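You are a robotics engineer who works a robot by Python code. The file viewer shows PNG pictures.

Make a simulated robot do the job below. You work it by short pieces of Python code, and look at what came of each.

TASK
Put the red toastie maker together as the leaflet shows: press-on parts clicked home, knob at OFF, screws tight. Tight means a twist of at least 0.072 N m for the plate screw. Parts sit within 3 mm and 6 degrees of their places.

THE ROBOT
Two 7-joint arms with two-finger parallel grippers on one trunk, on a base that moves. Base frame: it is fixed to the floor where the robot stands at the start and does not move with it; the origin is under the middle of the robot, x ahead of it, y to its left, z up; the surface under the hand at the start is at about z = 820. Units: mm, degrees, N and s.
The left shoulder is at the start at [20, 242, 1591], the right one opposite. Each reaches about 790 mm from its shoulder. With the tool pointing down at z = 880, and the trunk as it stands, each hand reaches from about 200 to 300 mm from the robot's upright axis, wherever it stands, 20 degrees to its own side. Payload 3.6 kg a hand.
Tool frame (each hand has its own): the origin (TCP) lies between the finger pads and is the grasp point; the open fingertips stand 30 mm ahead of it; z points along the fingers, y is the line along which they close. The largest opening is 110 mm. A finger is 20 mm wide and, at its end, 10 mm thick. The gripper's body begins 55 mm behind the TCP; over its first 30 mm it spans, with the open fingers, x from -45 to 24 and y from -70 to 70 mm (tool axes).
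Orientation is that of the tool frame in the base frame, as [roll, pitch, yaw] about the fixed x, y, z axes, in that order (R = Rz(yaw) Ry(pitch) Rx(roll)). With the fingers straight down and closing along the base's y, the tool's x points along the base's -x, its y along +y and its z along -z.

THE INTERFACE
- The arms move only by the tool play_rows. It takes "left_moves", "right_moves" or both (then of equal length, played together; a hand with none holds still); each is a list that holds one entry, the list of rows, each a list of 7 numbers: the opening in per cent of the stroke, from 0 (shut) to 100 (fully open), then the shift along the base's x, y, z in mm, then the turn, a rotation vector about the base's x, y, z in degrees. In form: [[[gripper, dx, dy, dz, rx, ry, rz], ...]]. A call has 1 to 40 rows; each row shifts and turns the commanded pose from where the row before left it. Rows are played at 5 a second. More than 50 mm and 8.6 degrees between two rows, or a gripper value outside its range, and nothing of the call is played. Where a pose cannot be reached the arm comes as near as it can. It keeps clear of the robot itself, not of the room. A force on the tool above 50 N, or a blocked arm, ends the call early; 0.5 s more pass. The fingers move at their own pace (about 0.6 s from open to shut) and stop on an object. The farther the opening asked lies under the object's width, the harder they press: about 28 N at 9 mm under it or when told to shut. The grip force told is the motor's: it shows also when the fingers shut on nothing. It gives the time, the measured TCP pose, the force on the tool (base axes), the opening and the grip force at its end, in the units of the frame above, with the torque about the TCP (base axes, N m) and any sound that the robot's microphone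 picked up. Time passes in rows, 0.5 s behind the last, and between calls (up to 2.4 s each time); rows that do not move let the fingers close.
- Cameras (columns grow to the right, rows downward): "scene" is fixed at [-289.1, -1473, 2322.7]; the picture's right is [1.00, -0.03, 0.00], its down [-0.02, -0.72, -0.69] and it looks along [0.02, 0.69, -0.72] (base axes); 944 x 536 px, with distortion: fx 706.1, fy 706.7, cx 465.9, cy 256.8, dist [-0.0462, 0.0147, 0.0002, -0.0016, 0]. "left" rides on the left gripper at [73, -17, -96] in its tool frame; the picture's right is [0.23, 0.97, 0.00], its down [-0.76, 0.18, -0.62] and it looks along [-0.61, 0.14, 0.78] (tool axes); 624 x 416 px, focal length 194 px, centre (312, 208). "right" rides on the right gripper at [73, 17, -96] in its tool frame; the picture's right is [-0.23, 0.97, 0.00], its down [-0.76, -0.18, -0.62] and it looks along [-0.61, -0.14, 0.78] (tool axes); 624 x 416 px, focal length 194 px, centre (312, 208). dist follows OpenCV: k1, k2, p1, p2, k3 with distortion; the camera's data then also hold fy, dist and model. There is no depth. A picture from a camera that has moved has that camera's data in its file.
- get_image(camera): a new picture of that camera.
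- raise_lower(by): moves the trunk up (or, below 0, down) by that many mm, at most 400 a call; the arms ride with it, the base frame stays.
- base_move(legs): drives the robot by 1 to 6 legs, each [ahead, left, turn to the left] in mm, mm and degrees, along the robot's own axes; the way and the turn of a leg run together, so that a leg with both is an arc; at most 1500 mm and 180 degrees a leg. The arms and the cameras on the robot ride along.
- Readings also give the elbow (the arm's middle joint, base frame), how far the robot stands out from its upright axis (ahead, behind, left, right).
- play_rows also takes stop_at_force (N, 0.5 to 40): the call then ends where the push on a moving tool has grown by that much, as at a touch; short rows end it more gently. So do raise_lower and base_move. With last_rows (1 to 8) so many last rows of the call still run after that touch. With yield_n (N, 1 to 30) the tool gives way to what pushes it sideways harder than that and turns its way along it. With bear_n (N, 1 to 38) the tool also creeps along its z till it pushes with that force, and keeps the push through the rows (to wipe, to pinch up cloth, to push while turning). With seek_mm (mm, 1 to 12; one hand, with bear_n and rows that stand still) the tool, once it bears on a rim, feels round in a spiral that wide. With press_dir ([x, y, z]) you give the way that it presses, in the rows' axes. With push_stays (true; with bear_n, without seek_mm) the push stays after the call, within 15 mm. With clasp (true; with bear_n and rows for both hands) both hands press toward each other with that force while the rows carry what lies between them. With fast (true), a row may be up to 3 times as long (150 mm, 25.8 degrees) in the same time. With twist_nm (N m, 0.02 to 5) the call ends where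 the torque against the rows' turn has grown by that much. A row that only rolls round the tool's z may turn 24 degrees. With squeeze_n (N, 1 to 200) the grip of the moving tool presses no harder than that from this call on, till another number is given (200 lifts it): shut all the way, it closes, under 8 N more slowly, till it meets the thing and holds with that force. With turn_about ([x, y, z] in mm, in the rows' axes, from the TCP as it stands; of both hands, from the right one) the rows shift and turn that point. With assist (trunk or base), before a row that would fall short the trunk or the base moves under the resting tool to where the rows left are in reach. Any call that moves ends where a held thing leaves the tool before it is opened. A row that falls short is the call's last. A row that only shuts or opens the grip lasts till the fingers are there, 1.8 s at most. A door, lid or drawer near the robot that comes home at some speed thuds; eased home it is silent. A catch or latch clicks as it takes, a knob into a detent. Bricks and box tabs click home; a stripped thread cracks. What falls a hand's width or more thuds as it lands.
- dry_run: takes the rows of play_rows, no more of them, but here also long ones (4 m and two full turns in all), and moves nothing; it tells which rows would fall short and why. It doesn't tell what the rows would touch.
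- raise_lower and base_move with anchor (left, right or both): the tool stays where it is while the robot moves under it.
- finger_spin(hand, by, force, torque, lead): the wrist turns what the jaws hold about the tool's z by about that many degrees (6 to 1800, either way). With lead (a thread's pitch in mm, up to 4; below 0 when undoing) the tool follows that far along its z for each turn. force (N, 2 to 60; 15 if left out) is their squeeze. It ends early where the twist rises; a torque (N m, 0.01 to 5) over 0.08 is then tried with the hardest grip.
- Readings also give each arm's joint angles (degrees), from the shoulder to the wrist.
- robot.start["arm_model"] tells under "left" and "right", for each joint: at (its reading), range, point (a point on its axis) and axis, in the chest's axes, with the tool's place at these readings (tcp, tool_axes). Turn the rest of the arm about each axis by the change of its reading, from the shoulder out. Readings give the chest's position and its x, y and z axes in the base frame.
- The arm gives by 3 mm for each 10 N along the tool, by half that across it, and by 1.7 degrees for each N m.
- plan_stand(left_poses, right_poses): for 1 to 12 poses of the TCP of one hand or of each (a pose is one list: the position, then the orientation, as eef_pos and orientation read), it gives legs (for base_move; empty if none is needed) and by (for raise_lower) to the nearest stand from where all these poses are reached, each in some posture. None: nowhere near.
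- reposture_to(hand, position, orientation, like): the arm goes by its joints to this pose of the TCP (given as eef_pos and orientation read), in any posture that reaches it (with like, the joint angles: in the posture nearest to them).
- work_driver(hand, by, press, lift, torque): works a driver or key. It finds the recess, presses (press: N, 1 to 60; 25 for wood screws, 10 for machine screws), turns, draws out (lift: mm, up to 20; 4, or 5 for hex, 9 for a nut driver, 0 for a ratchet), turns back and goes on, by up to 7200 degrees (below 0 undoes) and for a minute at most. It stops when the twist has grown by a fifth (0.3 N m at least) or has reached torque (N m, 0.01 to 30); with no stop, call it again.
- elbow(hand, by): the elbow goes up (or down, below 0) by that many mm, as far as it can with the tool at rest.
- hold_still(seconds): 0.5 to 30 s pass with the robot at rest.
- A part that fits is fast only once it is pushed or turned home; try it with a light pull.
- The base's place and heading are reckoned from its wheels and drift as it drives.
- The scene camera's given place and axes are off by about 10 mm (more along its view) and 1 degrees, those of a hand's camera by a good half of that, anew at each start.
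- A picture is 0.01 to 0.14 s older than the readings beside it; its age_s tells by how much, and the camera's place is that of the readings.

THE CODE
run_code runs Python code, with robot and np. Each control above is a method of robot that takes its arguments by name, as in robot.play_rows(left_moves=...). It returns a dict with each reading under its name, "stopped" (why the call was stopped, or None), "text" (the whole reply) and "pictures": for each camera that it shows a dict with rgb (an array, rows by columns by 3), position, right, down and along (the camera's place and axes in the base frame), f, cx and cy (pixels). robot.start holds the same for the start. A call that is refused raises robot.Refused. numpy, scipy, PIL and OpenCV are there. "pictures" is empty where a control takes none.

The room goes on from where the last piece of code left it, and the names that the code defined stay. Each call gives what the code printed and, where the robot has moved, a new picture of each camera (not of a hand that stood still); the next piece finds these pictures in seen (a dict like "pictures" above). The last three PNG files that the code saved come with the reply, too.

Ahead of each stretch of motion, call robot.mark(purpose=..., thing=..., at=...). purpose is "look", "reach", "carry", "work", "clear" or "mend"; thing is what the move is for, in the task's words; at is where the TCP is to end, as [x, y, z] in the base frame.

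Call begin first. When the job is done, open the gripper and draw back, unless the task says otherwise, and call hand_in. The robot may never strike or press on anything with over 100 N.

Request:
begin()

```text
The code runs in /workdir/runs/start0.
clock: 0.0
left_eef_pos: [341.6, 68.4, 1176.9]
left_orientation: [180.0, -0.1, 179.9]
left_force: [-0.7, 0.9, -0.6]
left_wrist_torque: [0.0, 0.01, 0.03]
left_gripper_width: 110.1
left_grip_force: 0.1
left_joint angles: [30.3, 17.4, -58.7, 100.9, 79.9, -126.5, 105.7]
left_elbow: [185.1, 309.2, 1335.4]
right_eef_pos: [326.4, -251.3, 1154.1]
right_orientation: [-180.0, 0.0, 180.0]
right_force: [0.1, 0.4, 0.2]
right_wrist_torque: [0.01, -0.01, 0.0]
right_gripper_width: 109.8
right_grip_force: 0.0
right_joint angles: [-0.6, -3.3, 4.1, 110.0, 50.8, -140.3, 48.9]
right_elbow: [45.1, -228.1, 1277.6]
trunk travel left (down, up): [-704.0, 59.0]
robot x, y, heading: [-3.0, 0.1, -0.0]
stands out: [397.0, 270.0, 379.0, 320.0]
chest position: [0.2, -0.2, 1590.3]
chest axes: [[1.0, 0.0, -0.0013], [0.0, 1.0, 0.0], [0.0013, 0.0, 1.0]]
at 0 s; pictures: scene, right, left
```

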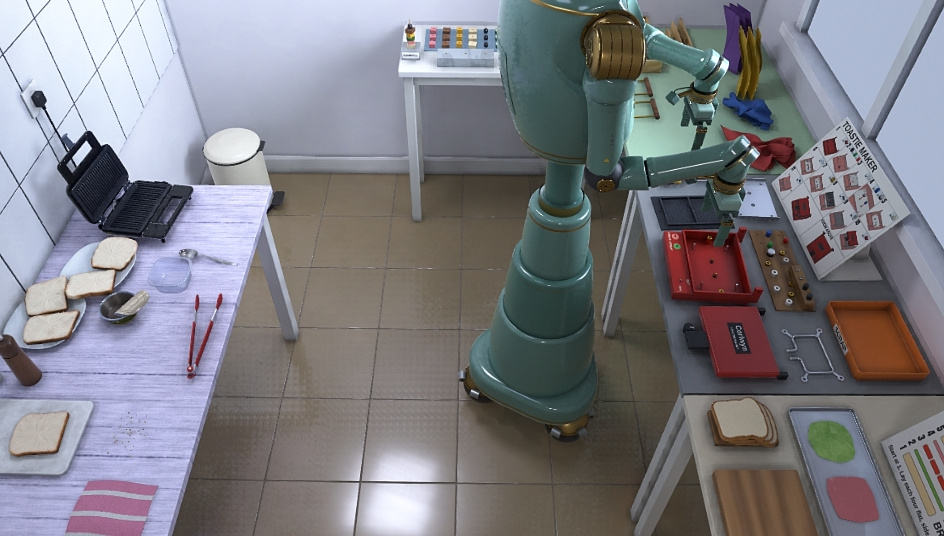

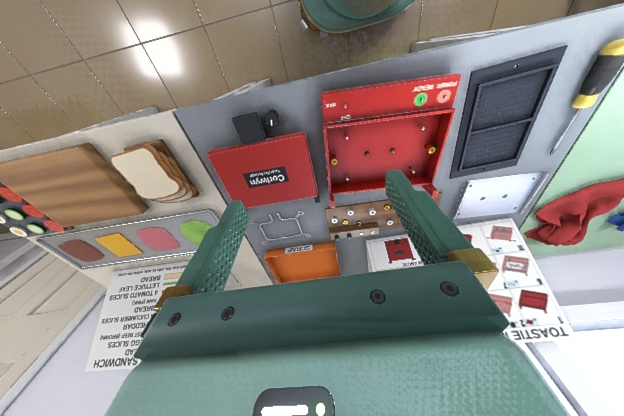

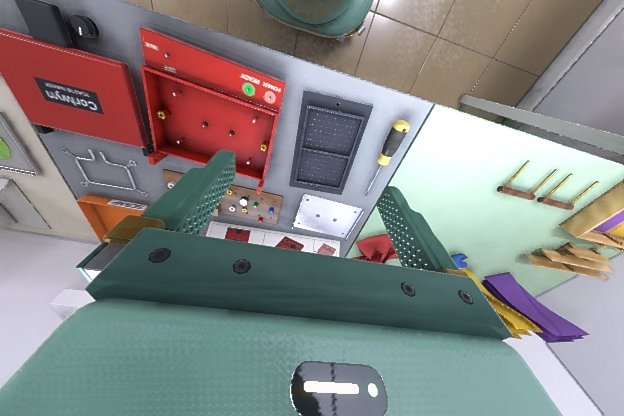

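```python
from PIL import Image
import cv2, pprint
print(robot.start.keys())
for k,v in robot.start['pictures'].items():
    print(k,{a:(b if a!='rgb' else b.shape) for a,b in v.items()})
pprint.pprint(robot.start['arm_model'])
def crop(p,box,s,name):
    im=Image.fromarray(p['rgb'] if isinstance(p,dict) else p).crop(box)
    im=im.resize((int(im.width*s),int(im.height*s)),Image.LANCZOS); im.save(name)
sc=robot.start['pictures']['scene']
crop(sc,(760,105,920,290),6,'a.png')
crop(sc,(630,160,944,400),4,'b.png')
print([m for m in dir(robot) if not m.startswith('_')])
```

```text
dict_keys(['stopped', 'text', 'clock', 'left_eef_pos', 'left_orientation', 'left_force', 'left_wrist_torque', 'left_gripper_width', 'left_grip_force', 'left_joint angles', 'left_elbow', 'right_eef_pos', 'right_orientation', 'right_force', 'right_wrist_torque', 'right_gripper_width', 'right_grip_force', 'right_joint angles', 'right_elbow', 'trunk travel left (down, up)', 'robot x, y, heading', 'stands out', 'chest position', 'chest axes', 'pictures', 'arm_model'])
scene {'position': array([ -289.1, -1473. ,  2322.7]), 'right': array([ 0.9996, -0.0296,  0.    ]), 'down': array([-0.0214, -0.7205, -0.6931]), 'along': array([ 0.0205,  0.6928, -0.7208]), 'f': 706.1, 'cx': 465.9, 'cy': 256.8, 'fy': 706.7, 'dist': array([-0.0462,  0.0147,  0.0002, -0.0016,  0.    ]), 'model': 'radial', 'age_s': 0.112, 'rgb': (536, 944, 3)}
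right {'position': array([ 253. , -232.1, 1250.7]), 'right': array([ 2.279e-01,  9.737e-01, -2.000e-04]), 'down': array([ 0.7618, -0.1781,  0.6229]), 'along': array([ 0.6064, -0.1421, -0.7824]), 'f': 194.1, 'cx': 312.0, 'cy': 208.0, 'age_s': 0.107, 'rgb': (416, 624, 3)}
left {'position': array([ 269. ,   50.9, 1272.4]), 'right': array([-2.300e-01,  9.732e-01,  2.000e-04]), 'down': array([0.7611, 0.1798, 0.6232]), 'along': array([ 0.6064,  0.1436, -0.782 ]), 'f': 194.1, 'cx': 312.0, 'cy': 208.0, 'age_s': 0.116, 'rgb': (416, 624, 3)}
{'left': {'at': [30.3, 17.42, -58.73, 100.87, 79.93, -126.48, 105.73],
          'axis': [[0.0, -1.0, 0.0],
                   [0.8633, 0.0, 0.5047],
                   [-0.4816, -0.2993, 0.8237],
                   [-0.6594, -0.4954, -0.5655],
                   [-0.4761, 0.8573, -0.1959],
                   [-0.834, 0.2344, 0.4995],
                   [-0.0009, -0.0002, 1.0]],
          'point': [[19.6, 173.7, 0.3],
                    [19.6, 241.7, 0.3],
                    [64.6, 269.8, -76.8],
                    [186.6, 311.3, -255.5],
                    [247.5, 236.4, -260.9],
                    [340.7, 68.5, -222.5],
                    [340.8, 68.5, -277.5]],
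          'range': [[-66.0, 170.0],
                    [-23.0, 147.0],
                    [-147.0, 147.0],
                    [2.0, 144.0],
                    [-164.0, 164.0],
                    [-164.0, 164.0],
                    [-172.0, 172.0]],
          'slides': [False, False, False, False, False, False, False],
          'tcp': [340.9, 68.6, -412.5],
          'tool_axes': [[-1.0, -0.0002, -0.0009],
                        [-0.0002, 1.0, 0.0002],
                        [0.0009, 0.0002, -1.0]]},
 'right': {'at': [-0.63, -3.28, 4.13, 109.99, 50.76, -140.28, 48.88],
           'axis': [[0.0, -1.0, 0.0],
                    [-0.9999, 0.0, 0.0107],
                    [-0.0107, 0.0572, -0.9983],
                    [-0.0725, -0.9958, -0.0563],
                    [0.9409, -0.087, 0.3274],
                    [0.6528, -0.5695, -0.4996],
                    [0.0009, 0.0, -1.0]],
           'point': [[19.6, -173.6, 0.3],
                     [19.6, -241.7, 0.3],
                     [18.6, -236.3, -93.2],
                     [45.3, -225.9, -311.6],
                     [141.7, -233.1, -309.0],
                     [325.9, -250.1, -244.8],
                     [326.0, -250.1, -299.8]],
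           'range': [[-66.0, 170.0],
                     [-23.0, 147.0],
                     [-147.0, 147.0],
                     [2.0, 144.0],
                     [-164.0, 164.0],
                     [-164.0, 164.0],
                     [-172.0, 172.0]],
           'slides': [False, False, False, False, False, False, False],
           'tcp': [326.1, -250.1, -434.8],
           'tool_axes': [[-1.0, 0.0001, -0.0009],
                         [0.0, 1.0, 0.0],
                         [0.0009, 0.0, -1.0]]}}
['Refused', 'start']
at 0 s; pictures: a.png, b.png
```

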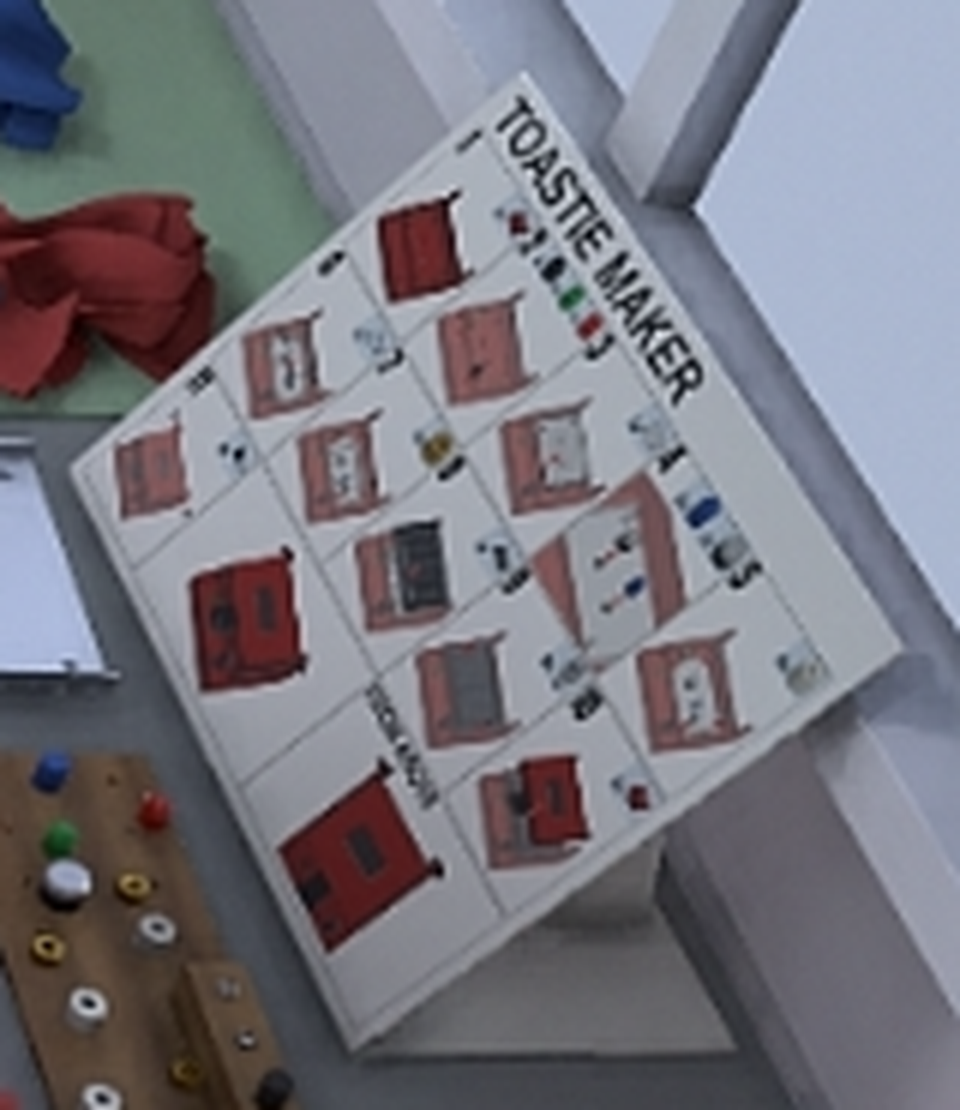

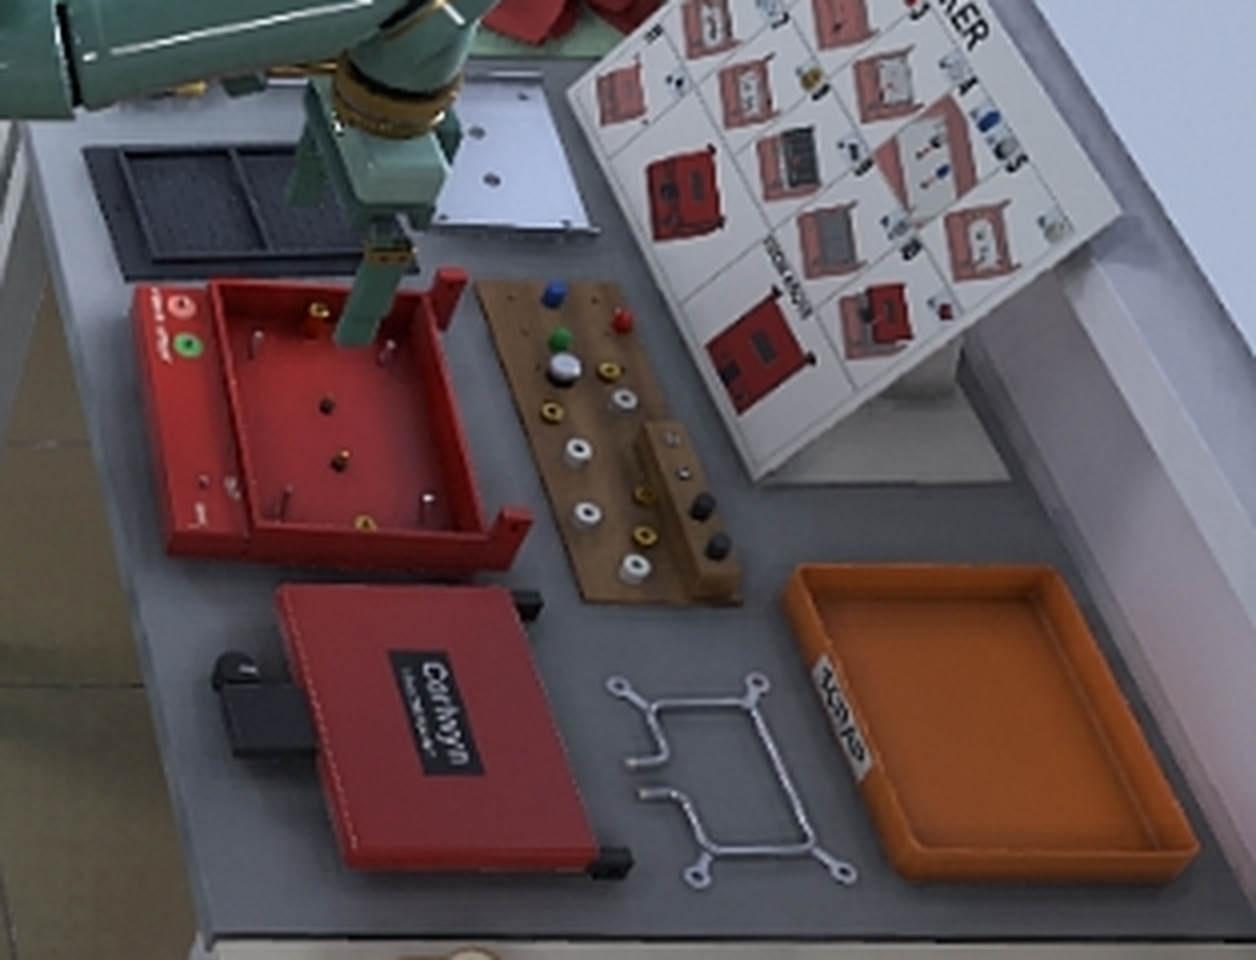

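```python
from scipy.spatial.transform import Rotation as Rot
def grab(cam,n=6):
    ps=[]
    for i in range(n):
        r=robot.get_image(camera=cam)
        ps.append(r['pictures'][cam])
    p=dict(ps[-1]); p['rgb']=np.mean([q['rgb'].astype(float) for q in ps],0).round().astype(np.uint8)
    return p
r=robot.get_image(camera='left'); print(r.keys()); print(r['text'])
S0=grab('scene'); L0=grab('left'); R0=grab('right')
def proj(p,X):
    X=np.asarray(X,float); d=X-p['position']
    x=d@p['right']; y=d@p['down']; z=d@p['along']
    x=x/z;y=y/z
    if 'dist' in p:
        k1,k2,p1,p2,k3=p['dist']; r2=x*x+y*y
        k=1+k1*r2+k2*r2**2+k3*r2**3
        x,y=x*k+2*p1*x*y+p2*(r2+2*x*x), y*k+p1*(r2+2*y*y)+2*p2*x*y
    return np.stack([p['cx']+p['f']*x,p['cy']+p.get('fy',p['f'])*y],-1)
def ray(p,u,v):
    if 'dist' in p:
        K=np.array([[p['f'],0,p['cx']],[0,p['fy'],p['cy']],[0,0,1]])
        x,y=cv2.undistortPoints(np.array([[[u,v]]],float),K,np.array(p['dist']))[0,0]
    else: x,y=(u-p['cx'])/p['f'],(v-p['cy'])/p['f']
    d=x*p['right']+y*p['down']+p['along']; return d/np.linalg.norm(d)
def onz(p,u,v,z):
    d=ray(p,u,v); return p['position']+d*(z-p['position'][2])/d[2]
def ortho(p,z,x0,x1,y0,y1,s,name=None,grid=50):
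    # picture up = +x, picture left = +y
    xs=x1-np.arange(int((x1-x0)*s))/s; ys=y1-np.arange(int((y1-y0)*s))/s
    X,Y=np.meshgrid(xs,ys,indexing='ij')
    uv=proj(p,np.stack([X,Y,np.full_like(X,z)],-1)).astype(np.float32)
    im=cv2.remap(p['rgb'],uv[...,0],uv[...,1],cv2.INTER_CUBIC)
    if grid:
        for x in np.arange(np.ceil(x0/grid)*grid,x1,grid):
            r=int((x1-x)*s); cv2.line(im,(0,r),(12,r),(255,255,0),1); cv2.putText(im,str(int(x)),(14,r+4),0,0.4,(255,255,0),1)
        for y in np.arange(np.ceil(y0/grid)*grid,y1,grid):
            c=int((y1-y)*s); cv2.line(im,(c,0),(c,12),(255,255,0),1); cv2.putText(im,str(int(y)),(c-12,24),0,0.4,(255,255,0),1)
    if name: Image.fromarray(im).save(name)
    return im
ortho(S0,820,200,850,-550,350,1.5,'a.png')
ortho(L0,820,200,850,-550,350,1.5,'b.png')
ortho(R0,820,200,850,-550,350,1.5,'c.png')
```

```text
dict_keys(['stopped', 'text', 'taken', 'pictures'])
taken
at 0 s; pictures: a.png, b.png, c.png
```

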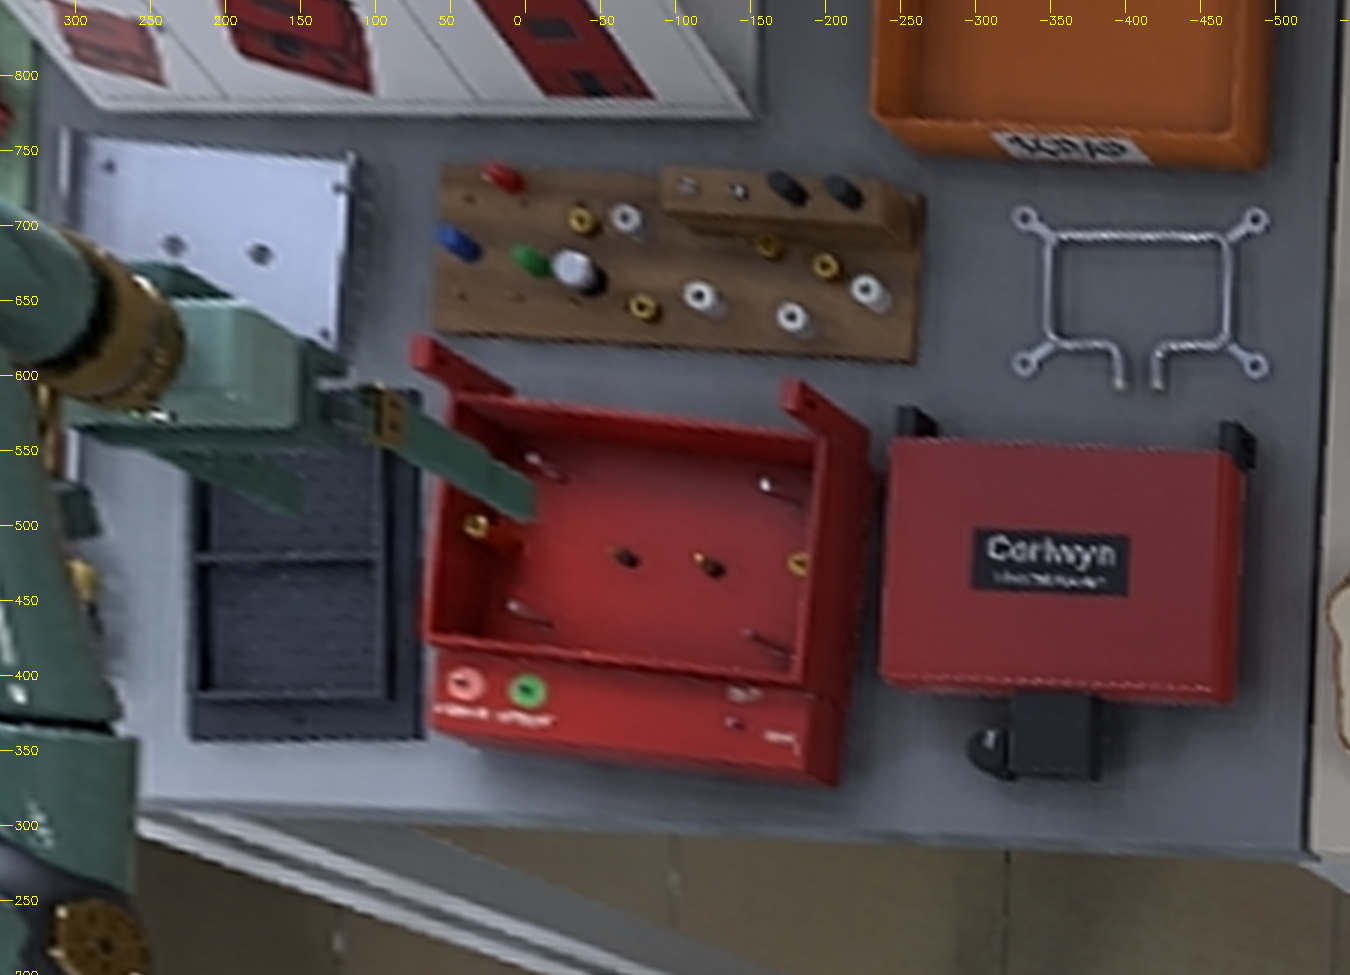

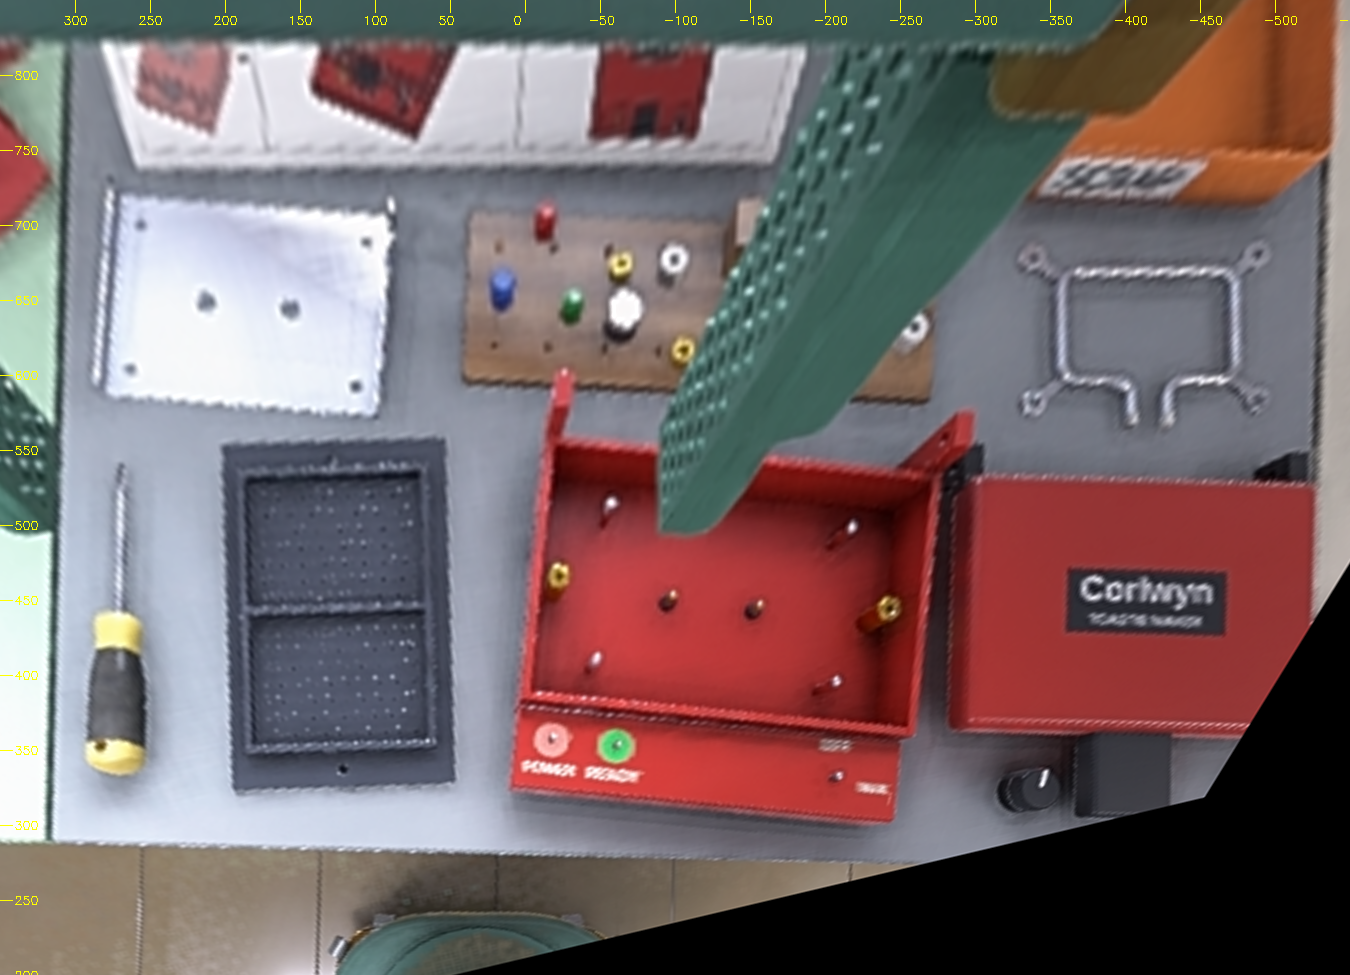

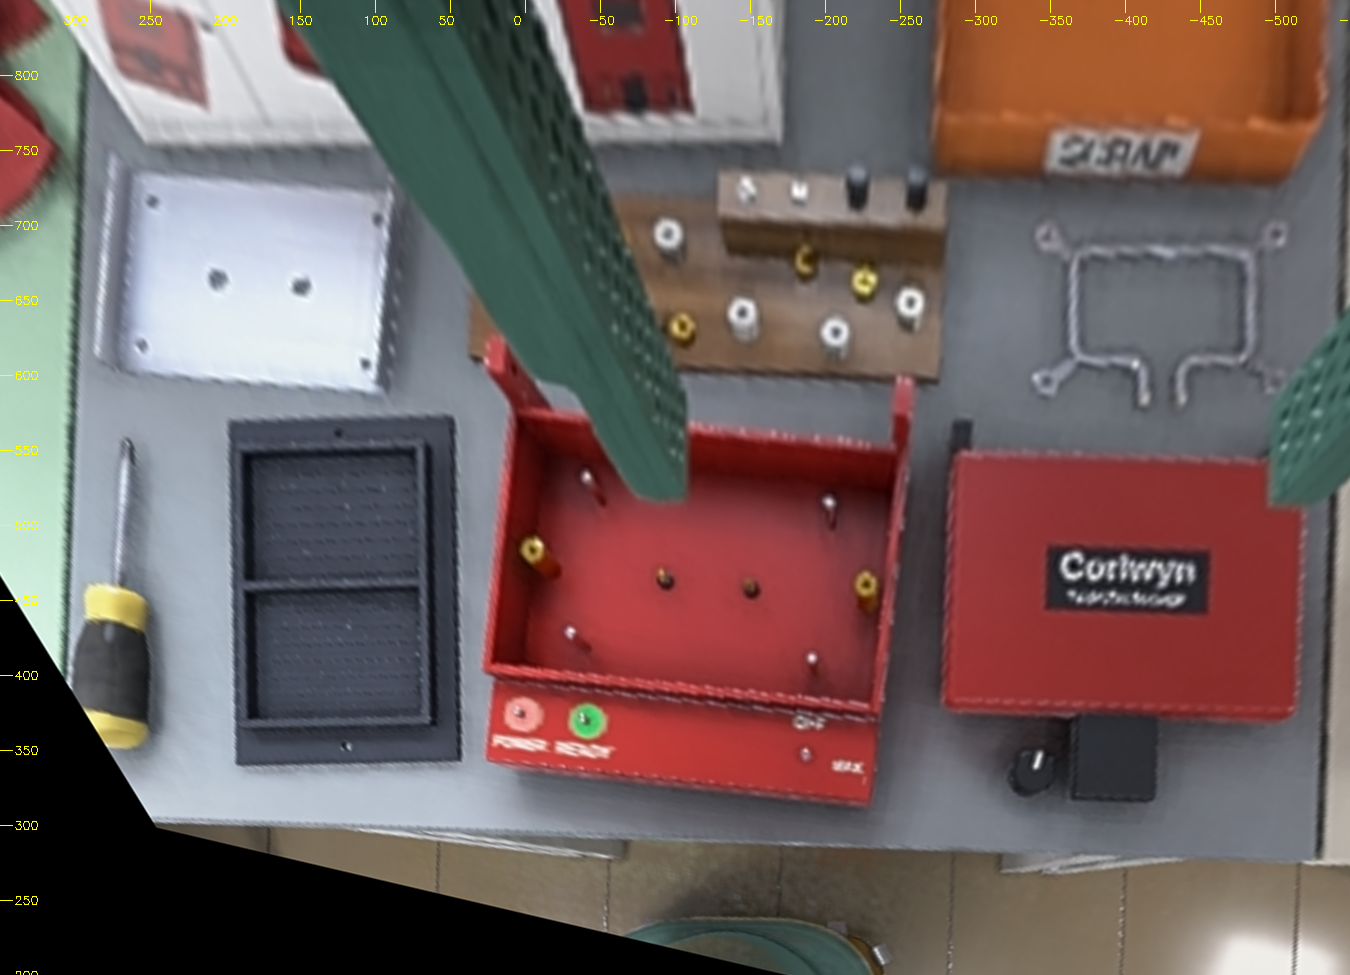

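```python
src=np.float32([[847,117],[910.8,212.5],[819.2,280],[771.7,183]])-0.4
W,H=1300,1000
M=cv2.getPerspectiveTransform(src,np.float32([[0,0],[W,0],[W,H],[0,H]]))
S0=grab('scene',16)
Image.fromarray(cv2.warpPerspective(S0['rgb'],M,(W,H),flags=cv2.INTER_LANCZOS4)).save('a.png')
crop(R0,(340,200,580,350),5,'b.png')
def tri(obs):
    A=np.zeros((3,3));b=np.zeros(3)
    for p,u,v in obs:
        d=ray(p,u,v);P=np.eye(3)-np.outer(d,d);A+=P;b+=P@p['position']
    X=np.linalg.solve(A,b)
    return X,[np.round(proj(p,X)-[u,v],1) for p,u,v in obs]
for s in src: print(onz(S0,*s,820), ray(S0,*s))
```

```text
[1192.88429974  652.56374756  820.        ] [ 0.49475381  0.70960992 -0.50166965]
[1186.48901859  128.01880581  820.        ] [ 0.55777077  0.60518307 -0.56801868]
[ 774.43880208 -150.41472034  820.        ] [ 0.46917742  0.58345512 -0.66291227]
[778.62242883 282.90902775 820.        ] [ 0.41939714  0.6897141  -0.5902546 ]
at 0 s; pictures: a.png, b.png
```

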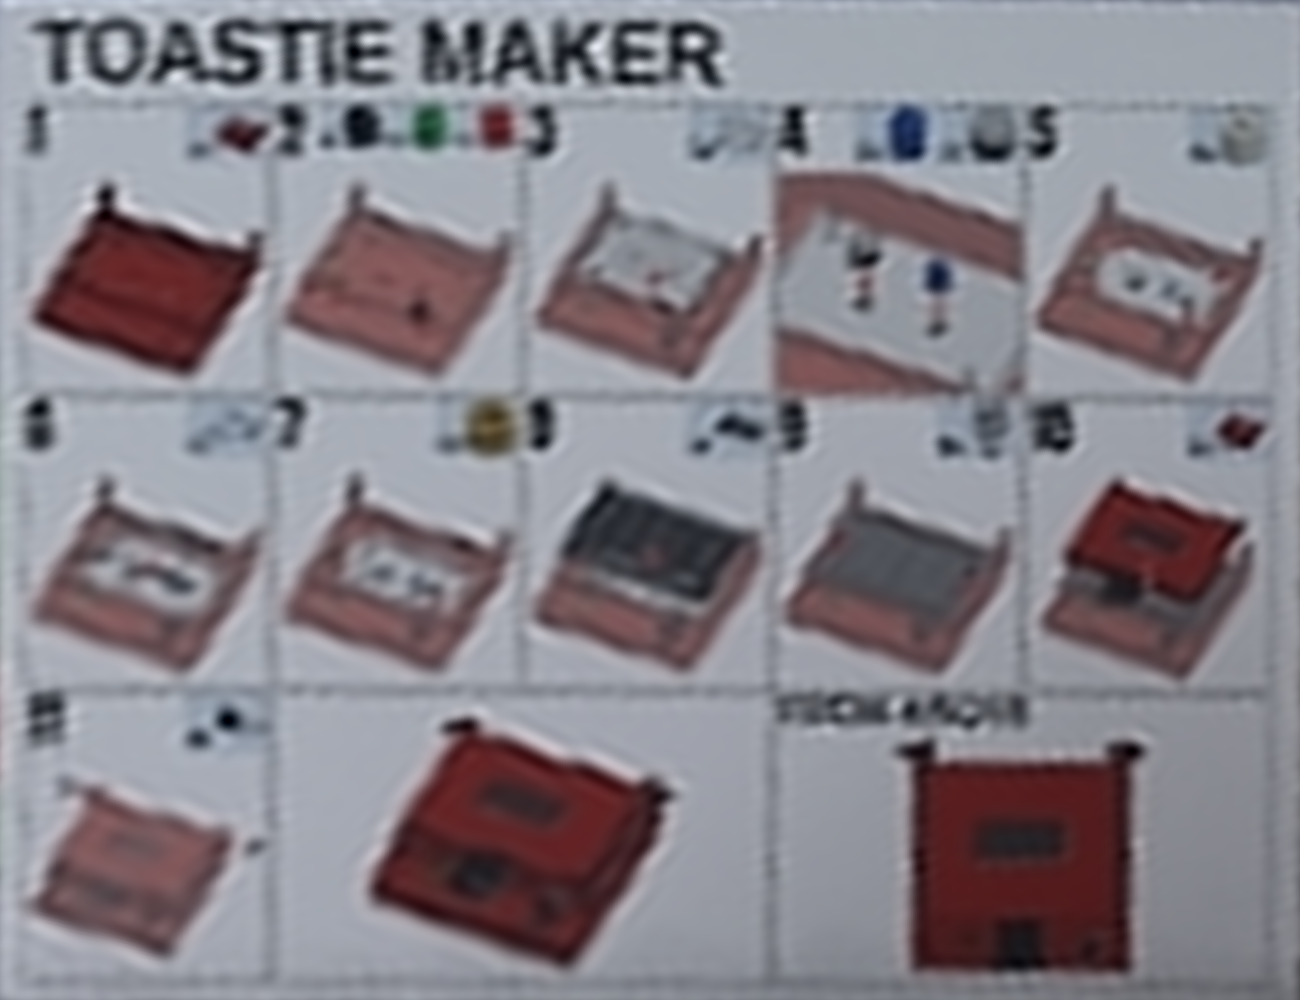

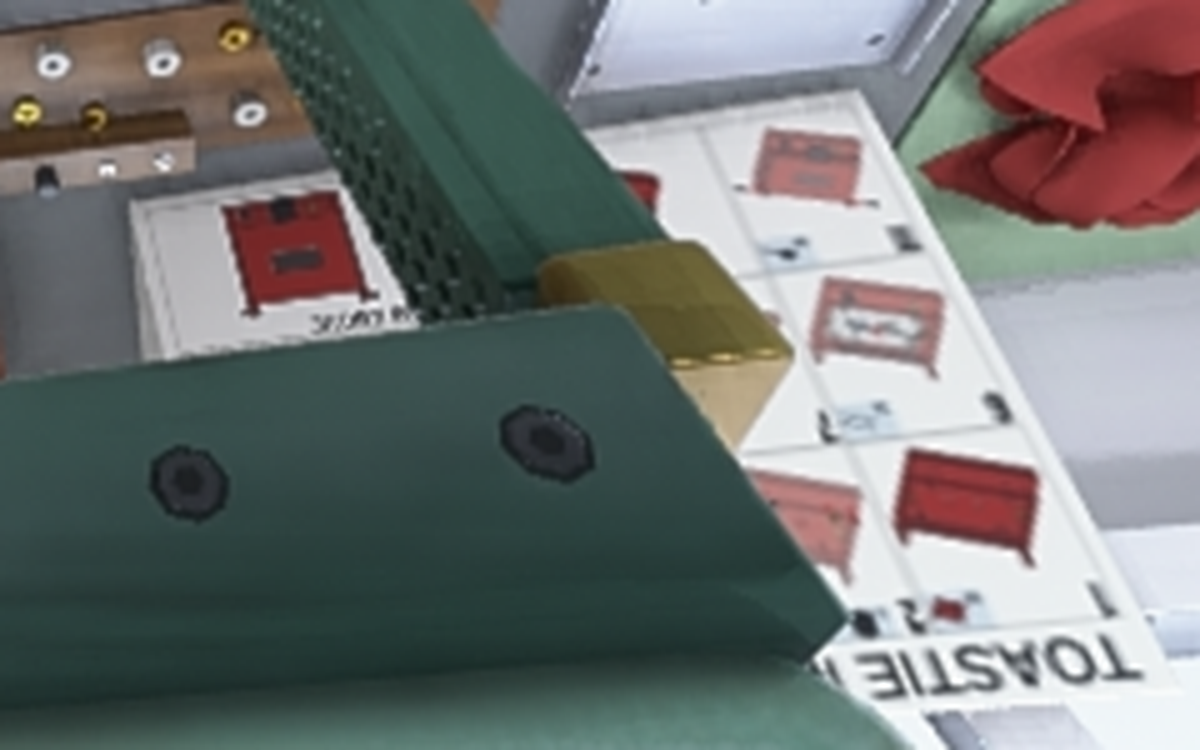

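```python
crop(S0,(440,0,780,460),2.5,'a.png')
def D(x,y,z,yaw=180): return [x,y,z,180,0,yaw]
for Lp,Rp in [([D(680,-15,850),D(640,15,850),D(650,185,840),D(440,120,850),D(350,-20,870)],[D(690,-260,870),D(690,-140,870),D(630,-415,840),D(320,-335,850),D(440,-120,850)]),
              ([D(650,185,840)],[D(680,-15,850),D(690,-260,870),D(630,-415,840),D(320,-335,850),D(350,-20,870)])]:
    r=robot.plan_stand(left_poses=Lp,right_poses=Rp); print(r)
```

```text
{'stopped': None, 'text': 'legs: None\nby: None', 'legs': None, 'by': None, 'pictures': {}}
{'stopped': None, 'text': 'legs: [[0.0, 75.0, 0.0]]\nby: -600.0', 'legs': [[0.0, 75.0, 0.0]], 'by': -600.0, 'pictures': {}}
at 0 s; pictures: scene, a.png
```

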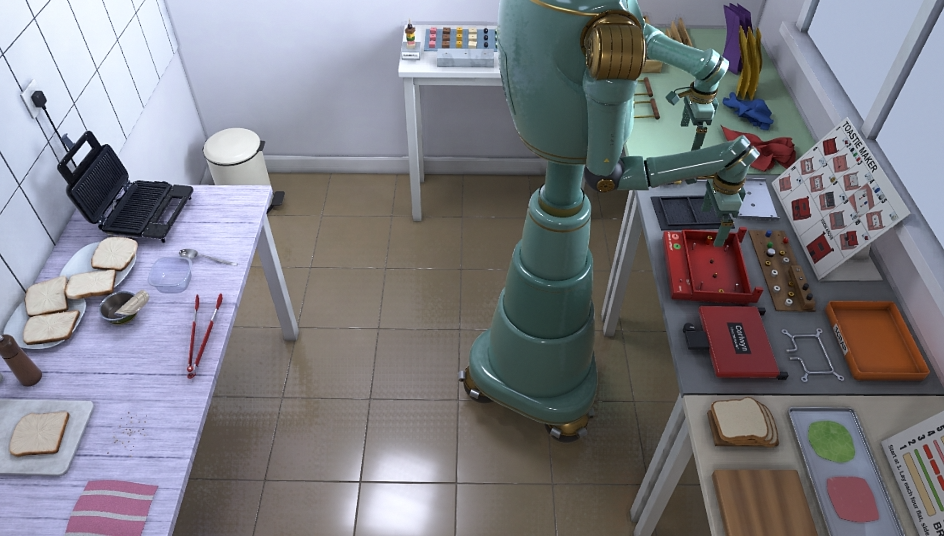

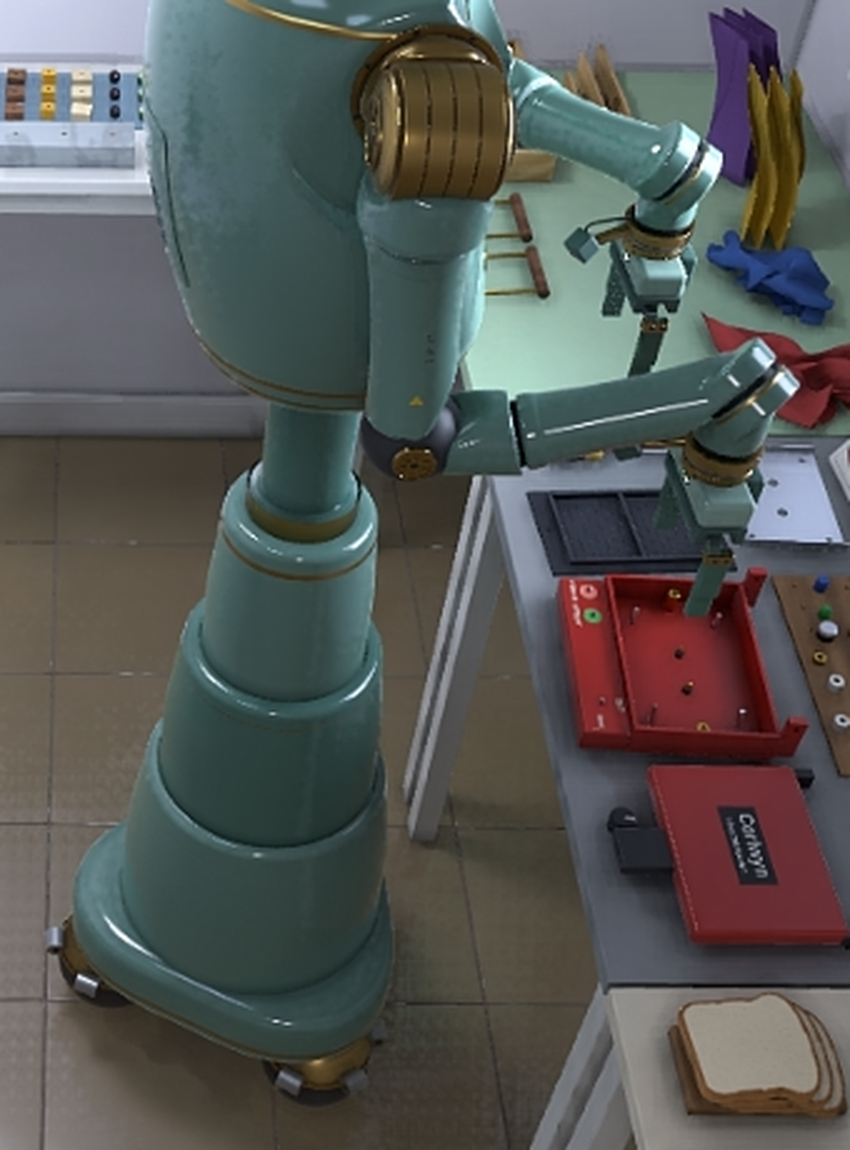

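```python
for x in [350,400,450,500,550,600,650,700,750,800]:
    r=robot.plan_stand(right_poses=[D(x,-242,850)]); print(x,r['legs'],r['by'])
for y in [-15,50,100]:
  for x in [350,450,650,700]:
    r=robot.plan_stand(right_poses=[D(x,y,850)]); print(x,y,r['legs'],r['by'])
r=robot.dry_run(right_moves=[[[100,350,0,-300,0,0,0]]]); print(r['text'])
```

```text
350 [] -200.0
400 [] -300.0
450 [] -300.0
500 [] -400.0
550 [] -500.0
600 [[75.0, 0.0, 0.0]] -400.0
650 [[75.0, 0.0, 0.0]] -500.0
700 [[75.0, 0.0, 0.0], [0.0, 0.0, 15.0]] -500.0
750 [[75.0, 0.0, 0.0], [0.0, 0.0, 30.0]] -500.0
800 [[150.0, -75.0, 0.0], [0.0, 0.0, 30.0]] -400.0
350 -15 [[75.0, 75.0, 0.0]] -200.0
450 -15 [] -400.0
650 -15 [[0.0, 0.0, 15.0]] -600.0
700 -15 [[75.0, 75.0, 0.0], [0.0, 0.0, 15.0]] -500.0
350 50 [[0.0, 75.0, 0.0]] -300.0
450 50 [] -500.0
650 50 [[75.0, 0.0, 0.0], [0.0, 0.0, 15.0]] -500.0
700 50 [[75.0, 0.0, 0.0], [0.0, 0.0, 30.0]] -500.0
350 100 [] -600.0
450 100 [] -500.0
650 100 [[75.0, 75.0, 0.0], [0.0, 0.0, 15.0]] -500.0
700 100 [[150.0, 0.0, 0.0], [0.0, 0.0, 30.0]] -400.0
right hand would fall short: row 1 (row 1: the arm is stretched; short by 252.0 mm and 0.0 degrees; the last pose is in reach with the trunk moved by -550.0 mm; with assist the robot looks for a place from which the rows are in reach)
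at 0 s; pictures: scene
```

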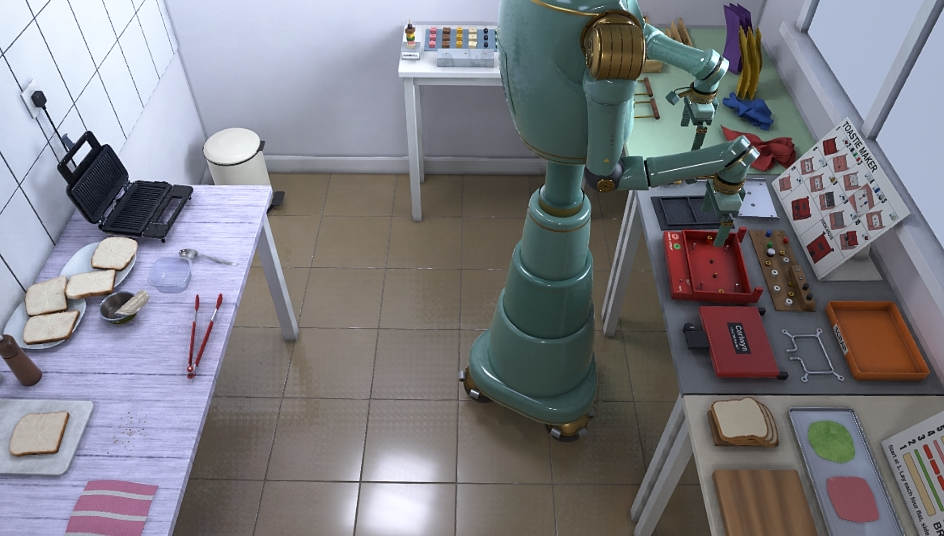

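```python
def ony(p,u,v,y):
    d=ray(p,u,v); return p['position']+d*(y-p['position'][1])/d[1]
for u,v in [(148,20),(160,200),(190,330),(230,380),(330,408),(365,405),(478,330),(485,260),(512,150),(268,440),(358,440),(222,520),(378,520),(190,640),(383,650)]:
    print((u,v),ony(S0,440+u/2.5,v/2.5,0).round())
AM=robot.start['arm_model']
def fk(hand,q):
    m=AM[hand]; R=np.eye(3); t=np.zeros(3); pts=[]; axs=[]
    for i in range(7):
        a=np.array(m['axis'][i]); a=a/np.linalg.norm(a); p=np.array(m['point'][i])
        pts.append(R@p+t); axs.append(R@a)
        Ri=Rot.from_rotvec(a*np.radians(q[i]-m['at'][i])).as_matrix()
        t=R@(p-Ri@p)+t; R=R@Ri
    return R@np.array(m['tcp'])+t, R@np.array(m['tool_axes']).T, np.array(pts), np.array(axs)
from scipy.optimize import least_squares
def ik(hand,P,Rm,q0,w=0.02):
    lo,hi=np.array(AM[hand]['range']).T
    def f(q):
        p,R,_,_=fk(hand,q)
        return np.r_[p-P,200*Rot.from_matrix(R@Rm.T).as_rotvec(),w*(q-q0)]
    s=least_squares(f,np.clip(q0,lo+3,hi-3),bounds=(lo+2,hi-2))
    return s.x,np.linalg.norm(s.fun[:3]),np.degrees(np.linalg.norm(s.fun[3:6])/200)
def RY(yaw=0,pitch=0,roll=0):
    # tool down, turned by yaw about base z; pitch>0 = fingers lean forward (own x)
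    return Rot.from_euler('z',yaw,degrees=True).as_matrix()@Rot.from_euler('y',-pitch,degrees=True).as_matrix()@Rot.from_euler('x',roll,degrees=True).as_matrix()@np.diag([-1.,1,-1])
for chest in [(130,-90,1190),(130,-90,1240),(100,-90,1140),(150,-90,1240)]:
    print(chest)
    for h,P in [('left',(680,-15,865)),('left',(635,-62,865)),('left',(650,185,860)),('left',(360,-20,900)),('left',(445,-95,880)),('left',(690,-220,890)),('right',(690,-145,885)),('right',(680,-100,870)),('right',(630,-415,855)),('right',(320,-335,860)),('right',(335,-185,900)),('right',(500,-50,880))]:
        q,e,a=ik(h,np.array(P)-chest,RY(),np.array(AM[h]['at']))
        print(' ',h,P,q.round(),round(e,1),round(a,1),(fk(h,q)[2][3]+chest).round())
```

```text
(148, 20) [-171.    0. 1583.]
(160, 200) [-154.    0. 1399.]
(190, 330) [-117.    0. 1246.]
(230, 380) [ -72.    0. 1181.]
(330, 408) [  38.    0. 1141.]
(365, 405) [  75.    0. 1145.]
(478, 330) [ 181.    0. 1241.]
(485, 260) [ 174.    0. 1326.]
(512, 150) [ 179.    0. 1449.]
(268, 440) [ -25.   -0. 1099.]
(358, 440) [  73.    0. 1097.]
(222, 520) [-68.   0. 983.]
(378, 520) [110.   0. 979.]
(190, 640) [-94.   0. 789.]
(383, 650) [144.   0. 764.]
(130, -90, 1190)
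  left (680, -15, 865) [  61.    1.  -50.   48.   81. -116.   73.] 0.0 0.0 [ 431.  132. 1053.]
  left (635, -62, 865) [  55.   -1.  -52.   61.   84. -124.   88.] 0.0 0.0 [ 416.  125. 1028.]
  left (650, 185, 860) [  49.   28.  -40.   72.   91. -124.   67.] 0.0 0.0 [ 379.  281. 1020.]
  left (360, -20, 900) [  56.   26.  -83.  134.  111. -132.  151.] 0.0 0.0 [ 396.  261. 1031.]
  left (445, -95, 880) [  52.   11.  -74.  107.  106. -135.  136.] 0.0 0.0 [ 400.  183. 1005.]
  left (690, -220, 890) [ 78. -21. -90.  25. 105. -86.  72.] 37.0 9.5 [ 424.   13. 1130.]
  right (690, -145, 885) [  58.  -18.   -7.   40.   39. -124.   61.] 0.0 0.0 [ 415. -235. 1056.]
  right (680, -100, 870) [  60.  -21.  -10.   32.   37. -115.   61.] 0.1 0.0 [ 414. -215. 1070.]
  right (630, -415, 855) [  37.    3.   11.   76.   56. -149.   48.] 0.0 0.0 [ 360. -356.  959.]
  right (320, -335, 860) [ -18.  -21.    7.  142.   49. -162.   47.] 33.9 3.2 [  88. -223.  903.]
  right (335, -185, 900) [ -24.  -21.  -33.  142.   34. -162.   74.] 23.0 7.7 [  58. -205.  919.]
  right (500, -50, 880) [  40.   -5.  -52.   90.  100. -158.  131.] 0.0 0.0 [ 360. -280.  964.]
(130, -90, 1240)
  left (680, -15, 865) [  60.   -2.  -54.   38.   76. -103.   64.] 0.0 0.0 [ 427.  118. 1098.]
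  left (635, -62, 865) [  53.   -2.  -55.   54.   77. -112.   79.] 0.0 0.0 [ 409.  119. 1068.]
  left (650, 185, 860) [  47.   26.  -43.   65.   83. -113.   59.] 0.0 0.0 [ 374.  273. 1059.]
  left (360, -20, 900) [  42.   26.  -78.  129.  100. -136.  143.] 0.0 0.0 [ 349.  262. 1025.]
  left (445, -95, 880) [  39.    9.  -68.  103.   93. -137.  127.] 0.0 0.0 [ 356.  173. 1006.]
  left (690, -220, 890) [ 72. -21. -90.  24.  98. -79.  69.] 43.2 10.7 [ 417.   13. 1155.]
  right (690, -145, 885) [  58.  -16.  -10.   30.   35. -108.   54.] 0.1 0.0 [ 418. -239. 1108.]
  right (680, -100, 870) [ 65. -21. -16.  12.  34. -94.  52.] 1.9 0.5 [ 423. -212. 1145.]
  right (630, -415, 855) [  34.    8.    5.   70.   52. -132.   41.] 0.0 0.0 [ 347. -375. 1001.]
  right (320, -335, 860) [ -22.  -16.    8.  141.   54. -156.   47.] 0.0 0.0 [  62. -249.  951.]
  right (335, -185, 900) [ -22.  -21.  -26.  136.   40. -162.   74.] 4.6 1.9 [  65. -208.  965.]
  right (500, -50, 880) [  20.  -21.  -31.   85.   55. -150.   96.] 0.0 0.0 [ 273. -206.  981.]
(100, -90, 1140)
  left (680, -15, 865) [  70.   -4.  -49.   34.   83. -116.   68.] 0.0 0.0 [ 417.  107. 1054.]
  left (635, -62, 865) [  63.   -4.  -49.   52.   87. -127.   86.] 0.0 0.0 [ 405.  109. 1018.]
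  left (650, 185, 860) [  57.   25.  -40.   64.   94. -131.   68.] 0.0 0.0 [ 376.  265. 1001.]
  left (360, -20, 900) [  68.   26.  -80.  132.  121. -129.  149.] 0.0 0.0 [ 393.  262. 1035.]
  left (445, -95, 880) [  63.   11.  -74.  104.  115. -134.  136.] 0.0 0.0 [ 400.  183. 1004.]
  left (690, -220, 890) [ 83. -21. -90.  23. 109. -87.  70.] 45.8 11.9 [ 398.   13. 1107.]
  right (690, -145, 885) [  77.  -17.   -7.   14.   39. -111.   54.] 0.5 0.1 [ 415. -235. 1100.]
  right (680, -100, 870) [  76.  -21.  -14.   11.   42. -105.   57.] 4.7 1.3 [ 407. -213. 1098.]
  right (630, -415, 855) [  47.    2.   14.   70.   56. -155.   50.] 0.0 0.0 [ 366. -347.  947.]
  right (320, -335, 860) [ -12.  -21.    3.  142.   42. -162.   47.] 55.8 9.8 [  89. -221.  849.]
  right (335, -185, 900) [ -17.  -21.  -35.  142.   31. -162.   74.] 46.1 15.1 [  57. -204.  861.]
  right (500, -50, 880) [  54.   -2.  -58.   86.  111. -151.  131.] 0.0 0.0 [ 380. -294.  970.]
(150, -90, 1240)
  left (680, -15, 865) [  55.    2.  -53.   50.   77. -110.   72.] 0.0 0.0 [ 436.  139. 1076.]
  left (635, -62, 865) [  50.    1.  -54.   62.   78. -117.   85.] 0.0 0.0 [ 420.  131. 1053.]
  left (650, 185, 860) [  43.   29.  -42.   73.   85. -115.   63.] 0.0 0.0 [ 379.  286. 1050.]
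  left (360, -20, 900) [  41.   26.  -81.  132.   99. -137.  147.] 0.0 0.0 [ 367.  262. 1024.]
  left (445, -95, 880) [  39.   10.  -70.  106.   94. -137.  131.] 0.0 0.0 [ 374.  178. 1004.]
  left (690, -220, 890) [ 72. -21. -90.  26.  99. -82.  72.] 34.7 8.7 [ 437.   13. 1153.]
  right (690, -145, 885) [  50.  -17.   -9.   45.   37. -119.   59.] 0.0 0.0 [ 416. -237. 1071.]
  right (680, -100, 870) [  52.  -21.  -12.   36.   33. -111.   59.] 0.0 0.0 [ 416. -217. 1085.]
  right (630, -415, 855) [  30.    6.    7.   77.   54. -137.   43.] 0.0 0.0 [ 350. -370.  987.]
  right (320, -335, 860) [ -26.  -13.    7.  142.   55. -154.   49.] 6.5 1.1 [  63. -263.  954.]
  right (335, -185, 900) [ -26.  -21.  -28.  139.   38. -162.   74.] 2.2 0.9 [  67. -207.  972.]
  right (500, -50, 880) [  17.  -21.  -32.   90.   57. -154.   99.] 0.0 0.0 [ 275. -205.  974.]
at 0 s; pictures: none, as the robot has not moved
```

```python
def pose_of(r,h):
    return np.array(r[h+'_eef_pos'],float), Rot.from_euler('xyz',r[h+'_orientation'],degrees=True).as_matrix()
for h,p in (('left',L0),('right',R0)):
    P,Rm=pose_of(robot.start,h)
    print(h,Rm.T@(p['position']-P),Rm.T@p['right'],Rm.T@p['down'],Rm.T@p['along'])
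    im=cv2.resize(p['rgb'][130:330,120:520],None,fx=4,fy=4,interpolation=cv2.INTER_CUBIC)
    for x in(-10,10):
        for y in (-65,-55,55,65):
            for z in (30,0):
                uv=proj(p,P+Rm@np.array([x,y,z]))
                cv2.circle(im,(int((uv[0]-120+.5)*4),int((uv[1]-130+.5)*4)),3,(255,255,0) if z==30 else (255,0,255),-1)
    Image.fromarray(im).save('a.png' if h=='left' else 'b.png')
```

```text
left [ 72.73591451 -17.62668419 -95.37319721] [2.31698199e-01 9.72797092e-01 2.04389751e-04] [-0.75969618  0.1811281  -0.62452687] [-0.60751237  0.14465815  0.78094088]
right [ 73.4  19.2 -96.6] [-2.279e-01  9.737e-01  2.000e-04] [-0.7618 -0.1781 -0.6229] [-0.6064 -0.1421  0.7824]
at 0 s; pictures: a.png, b.png
```

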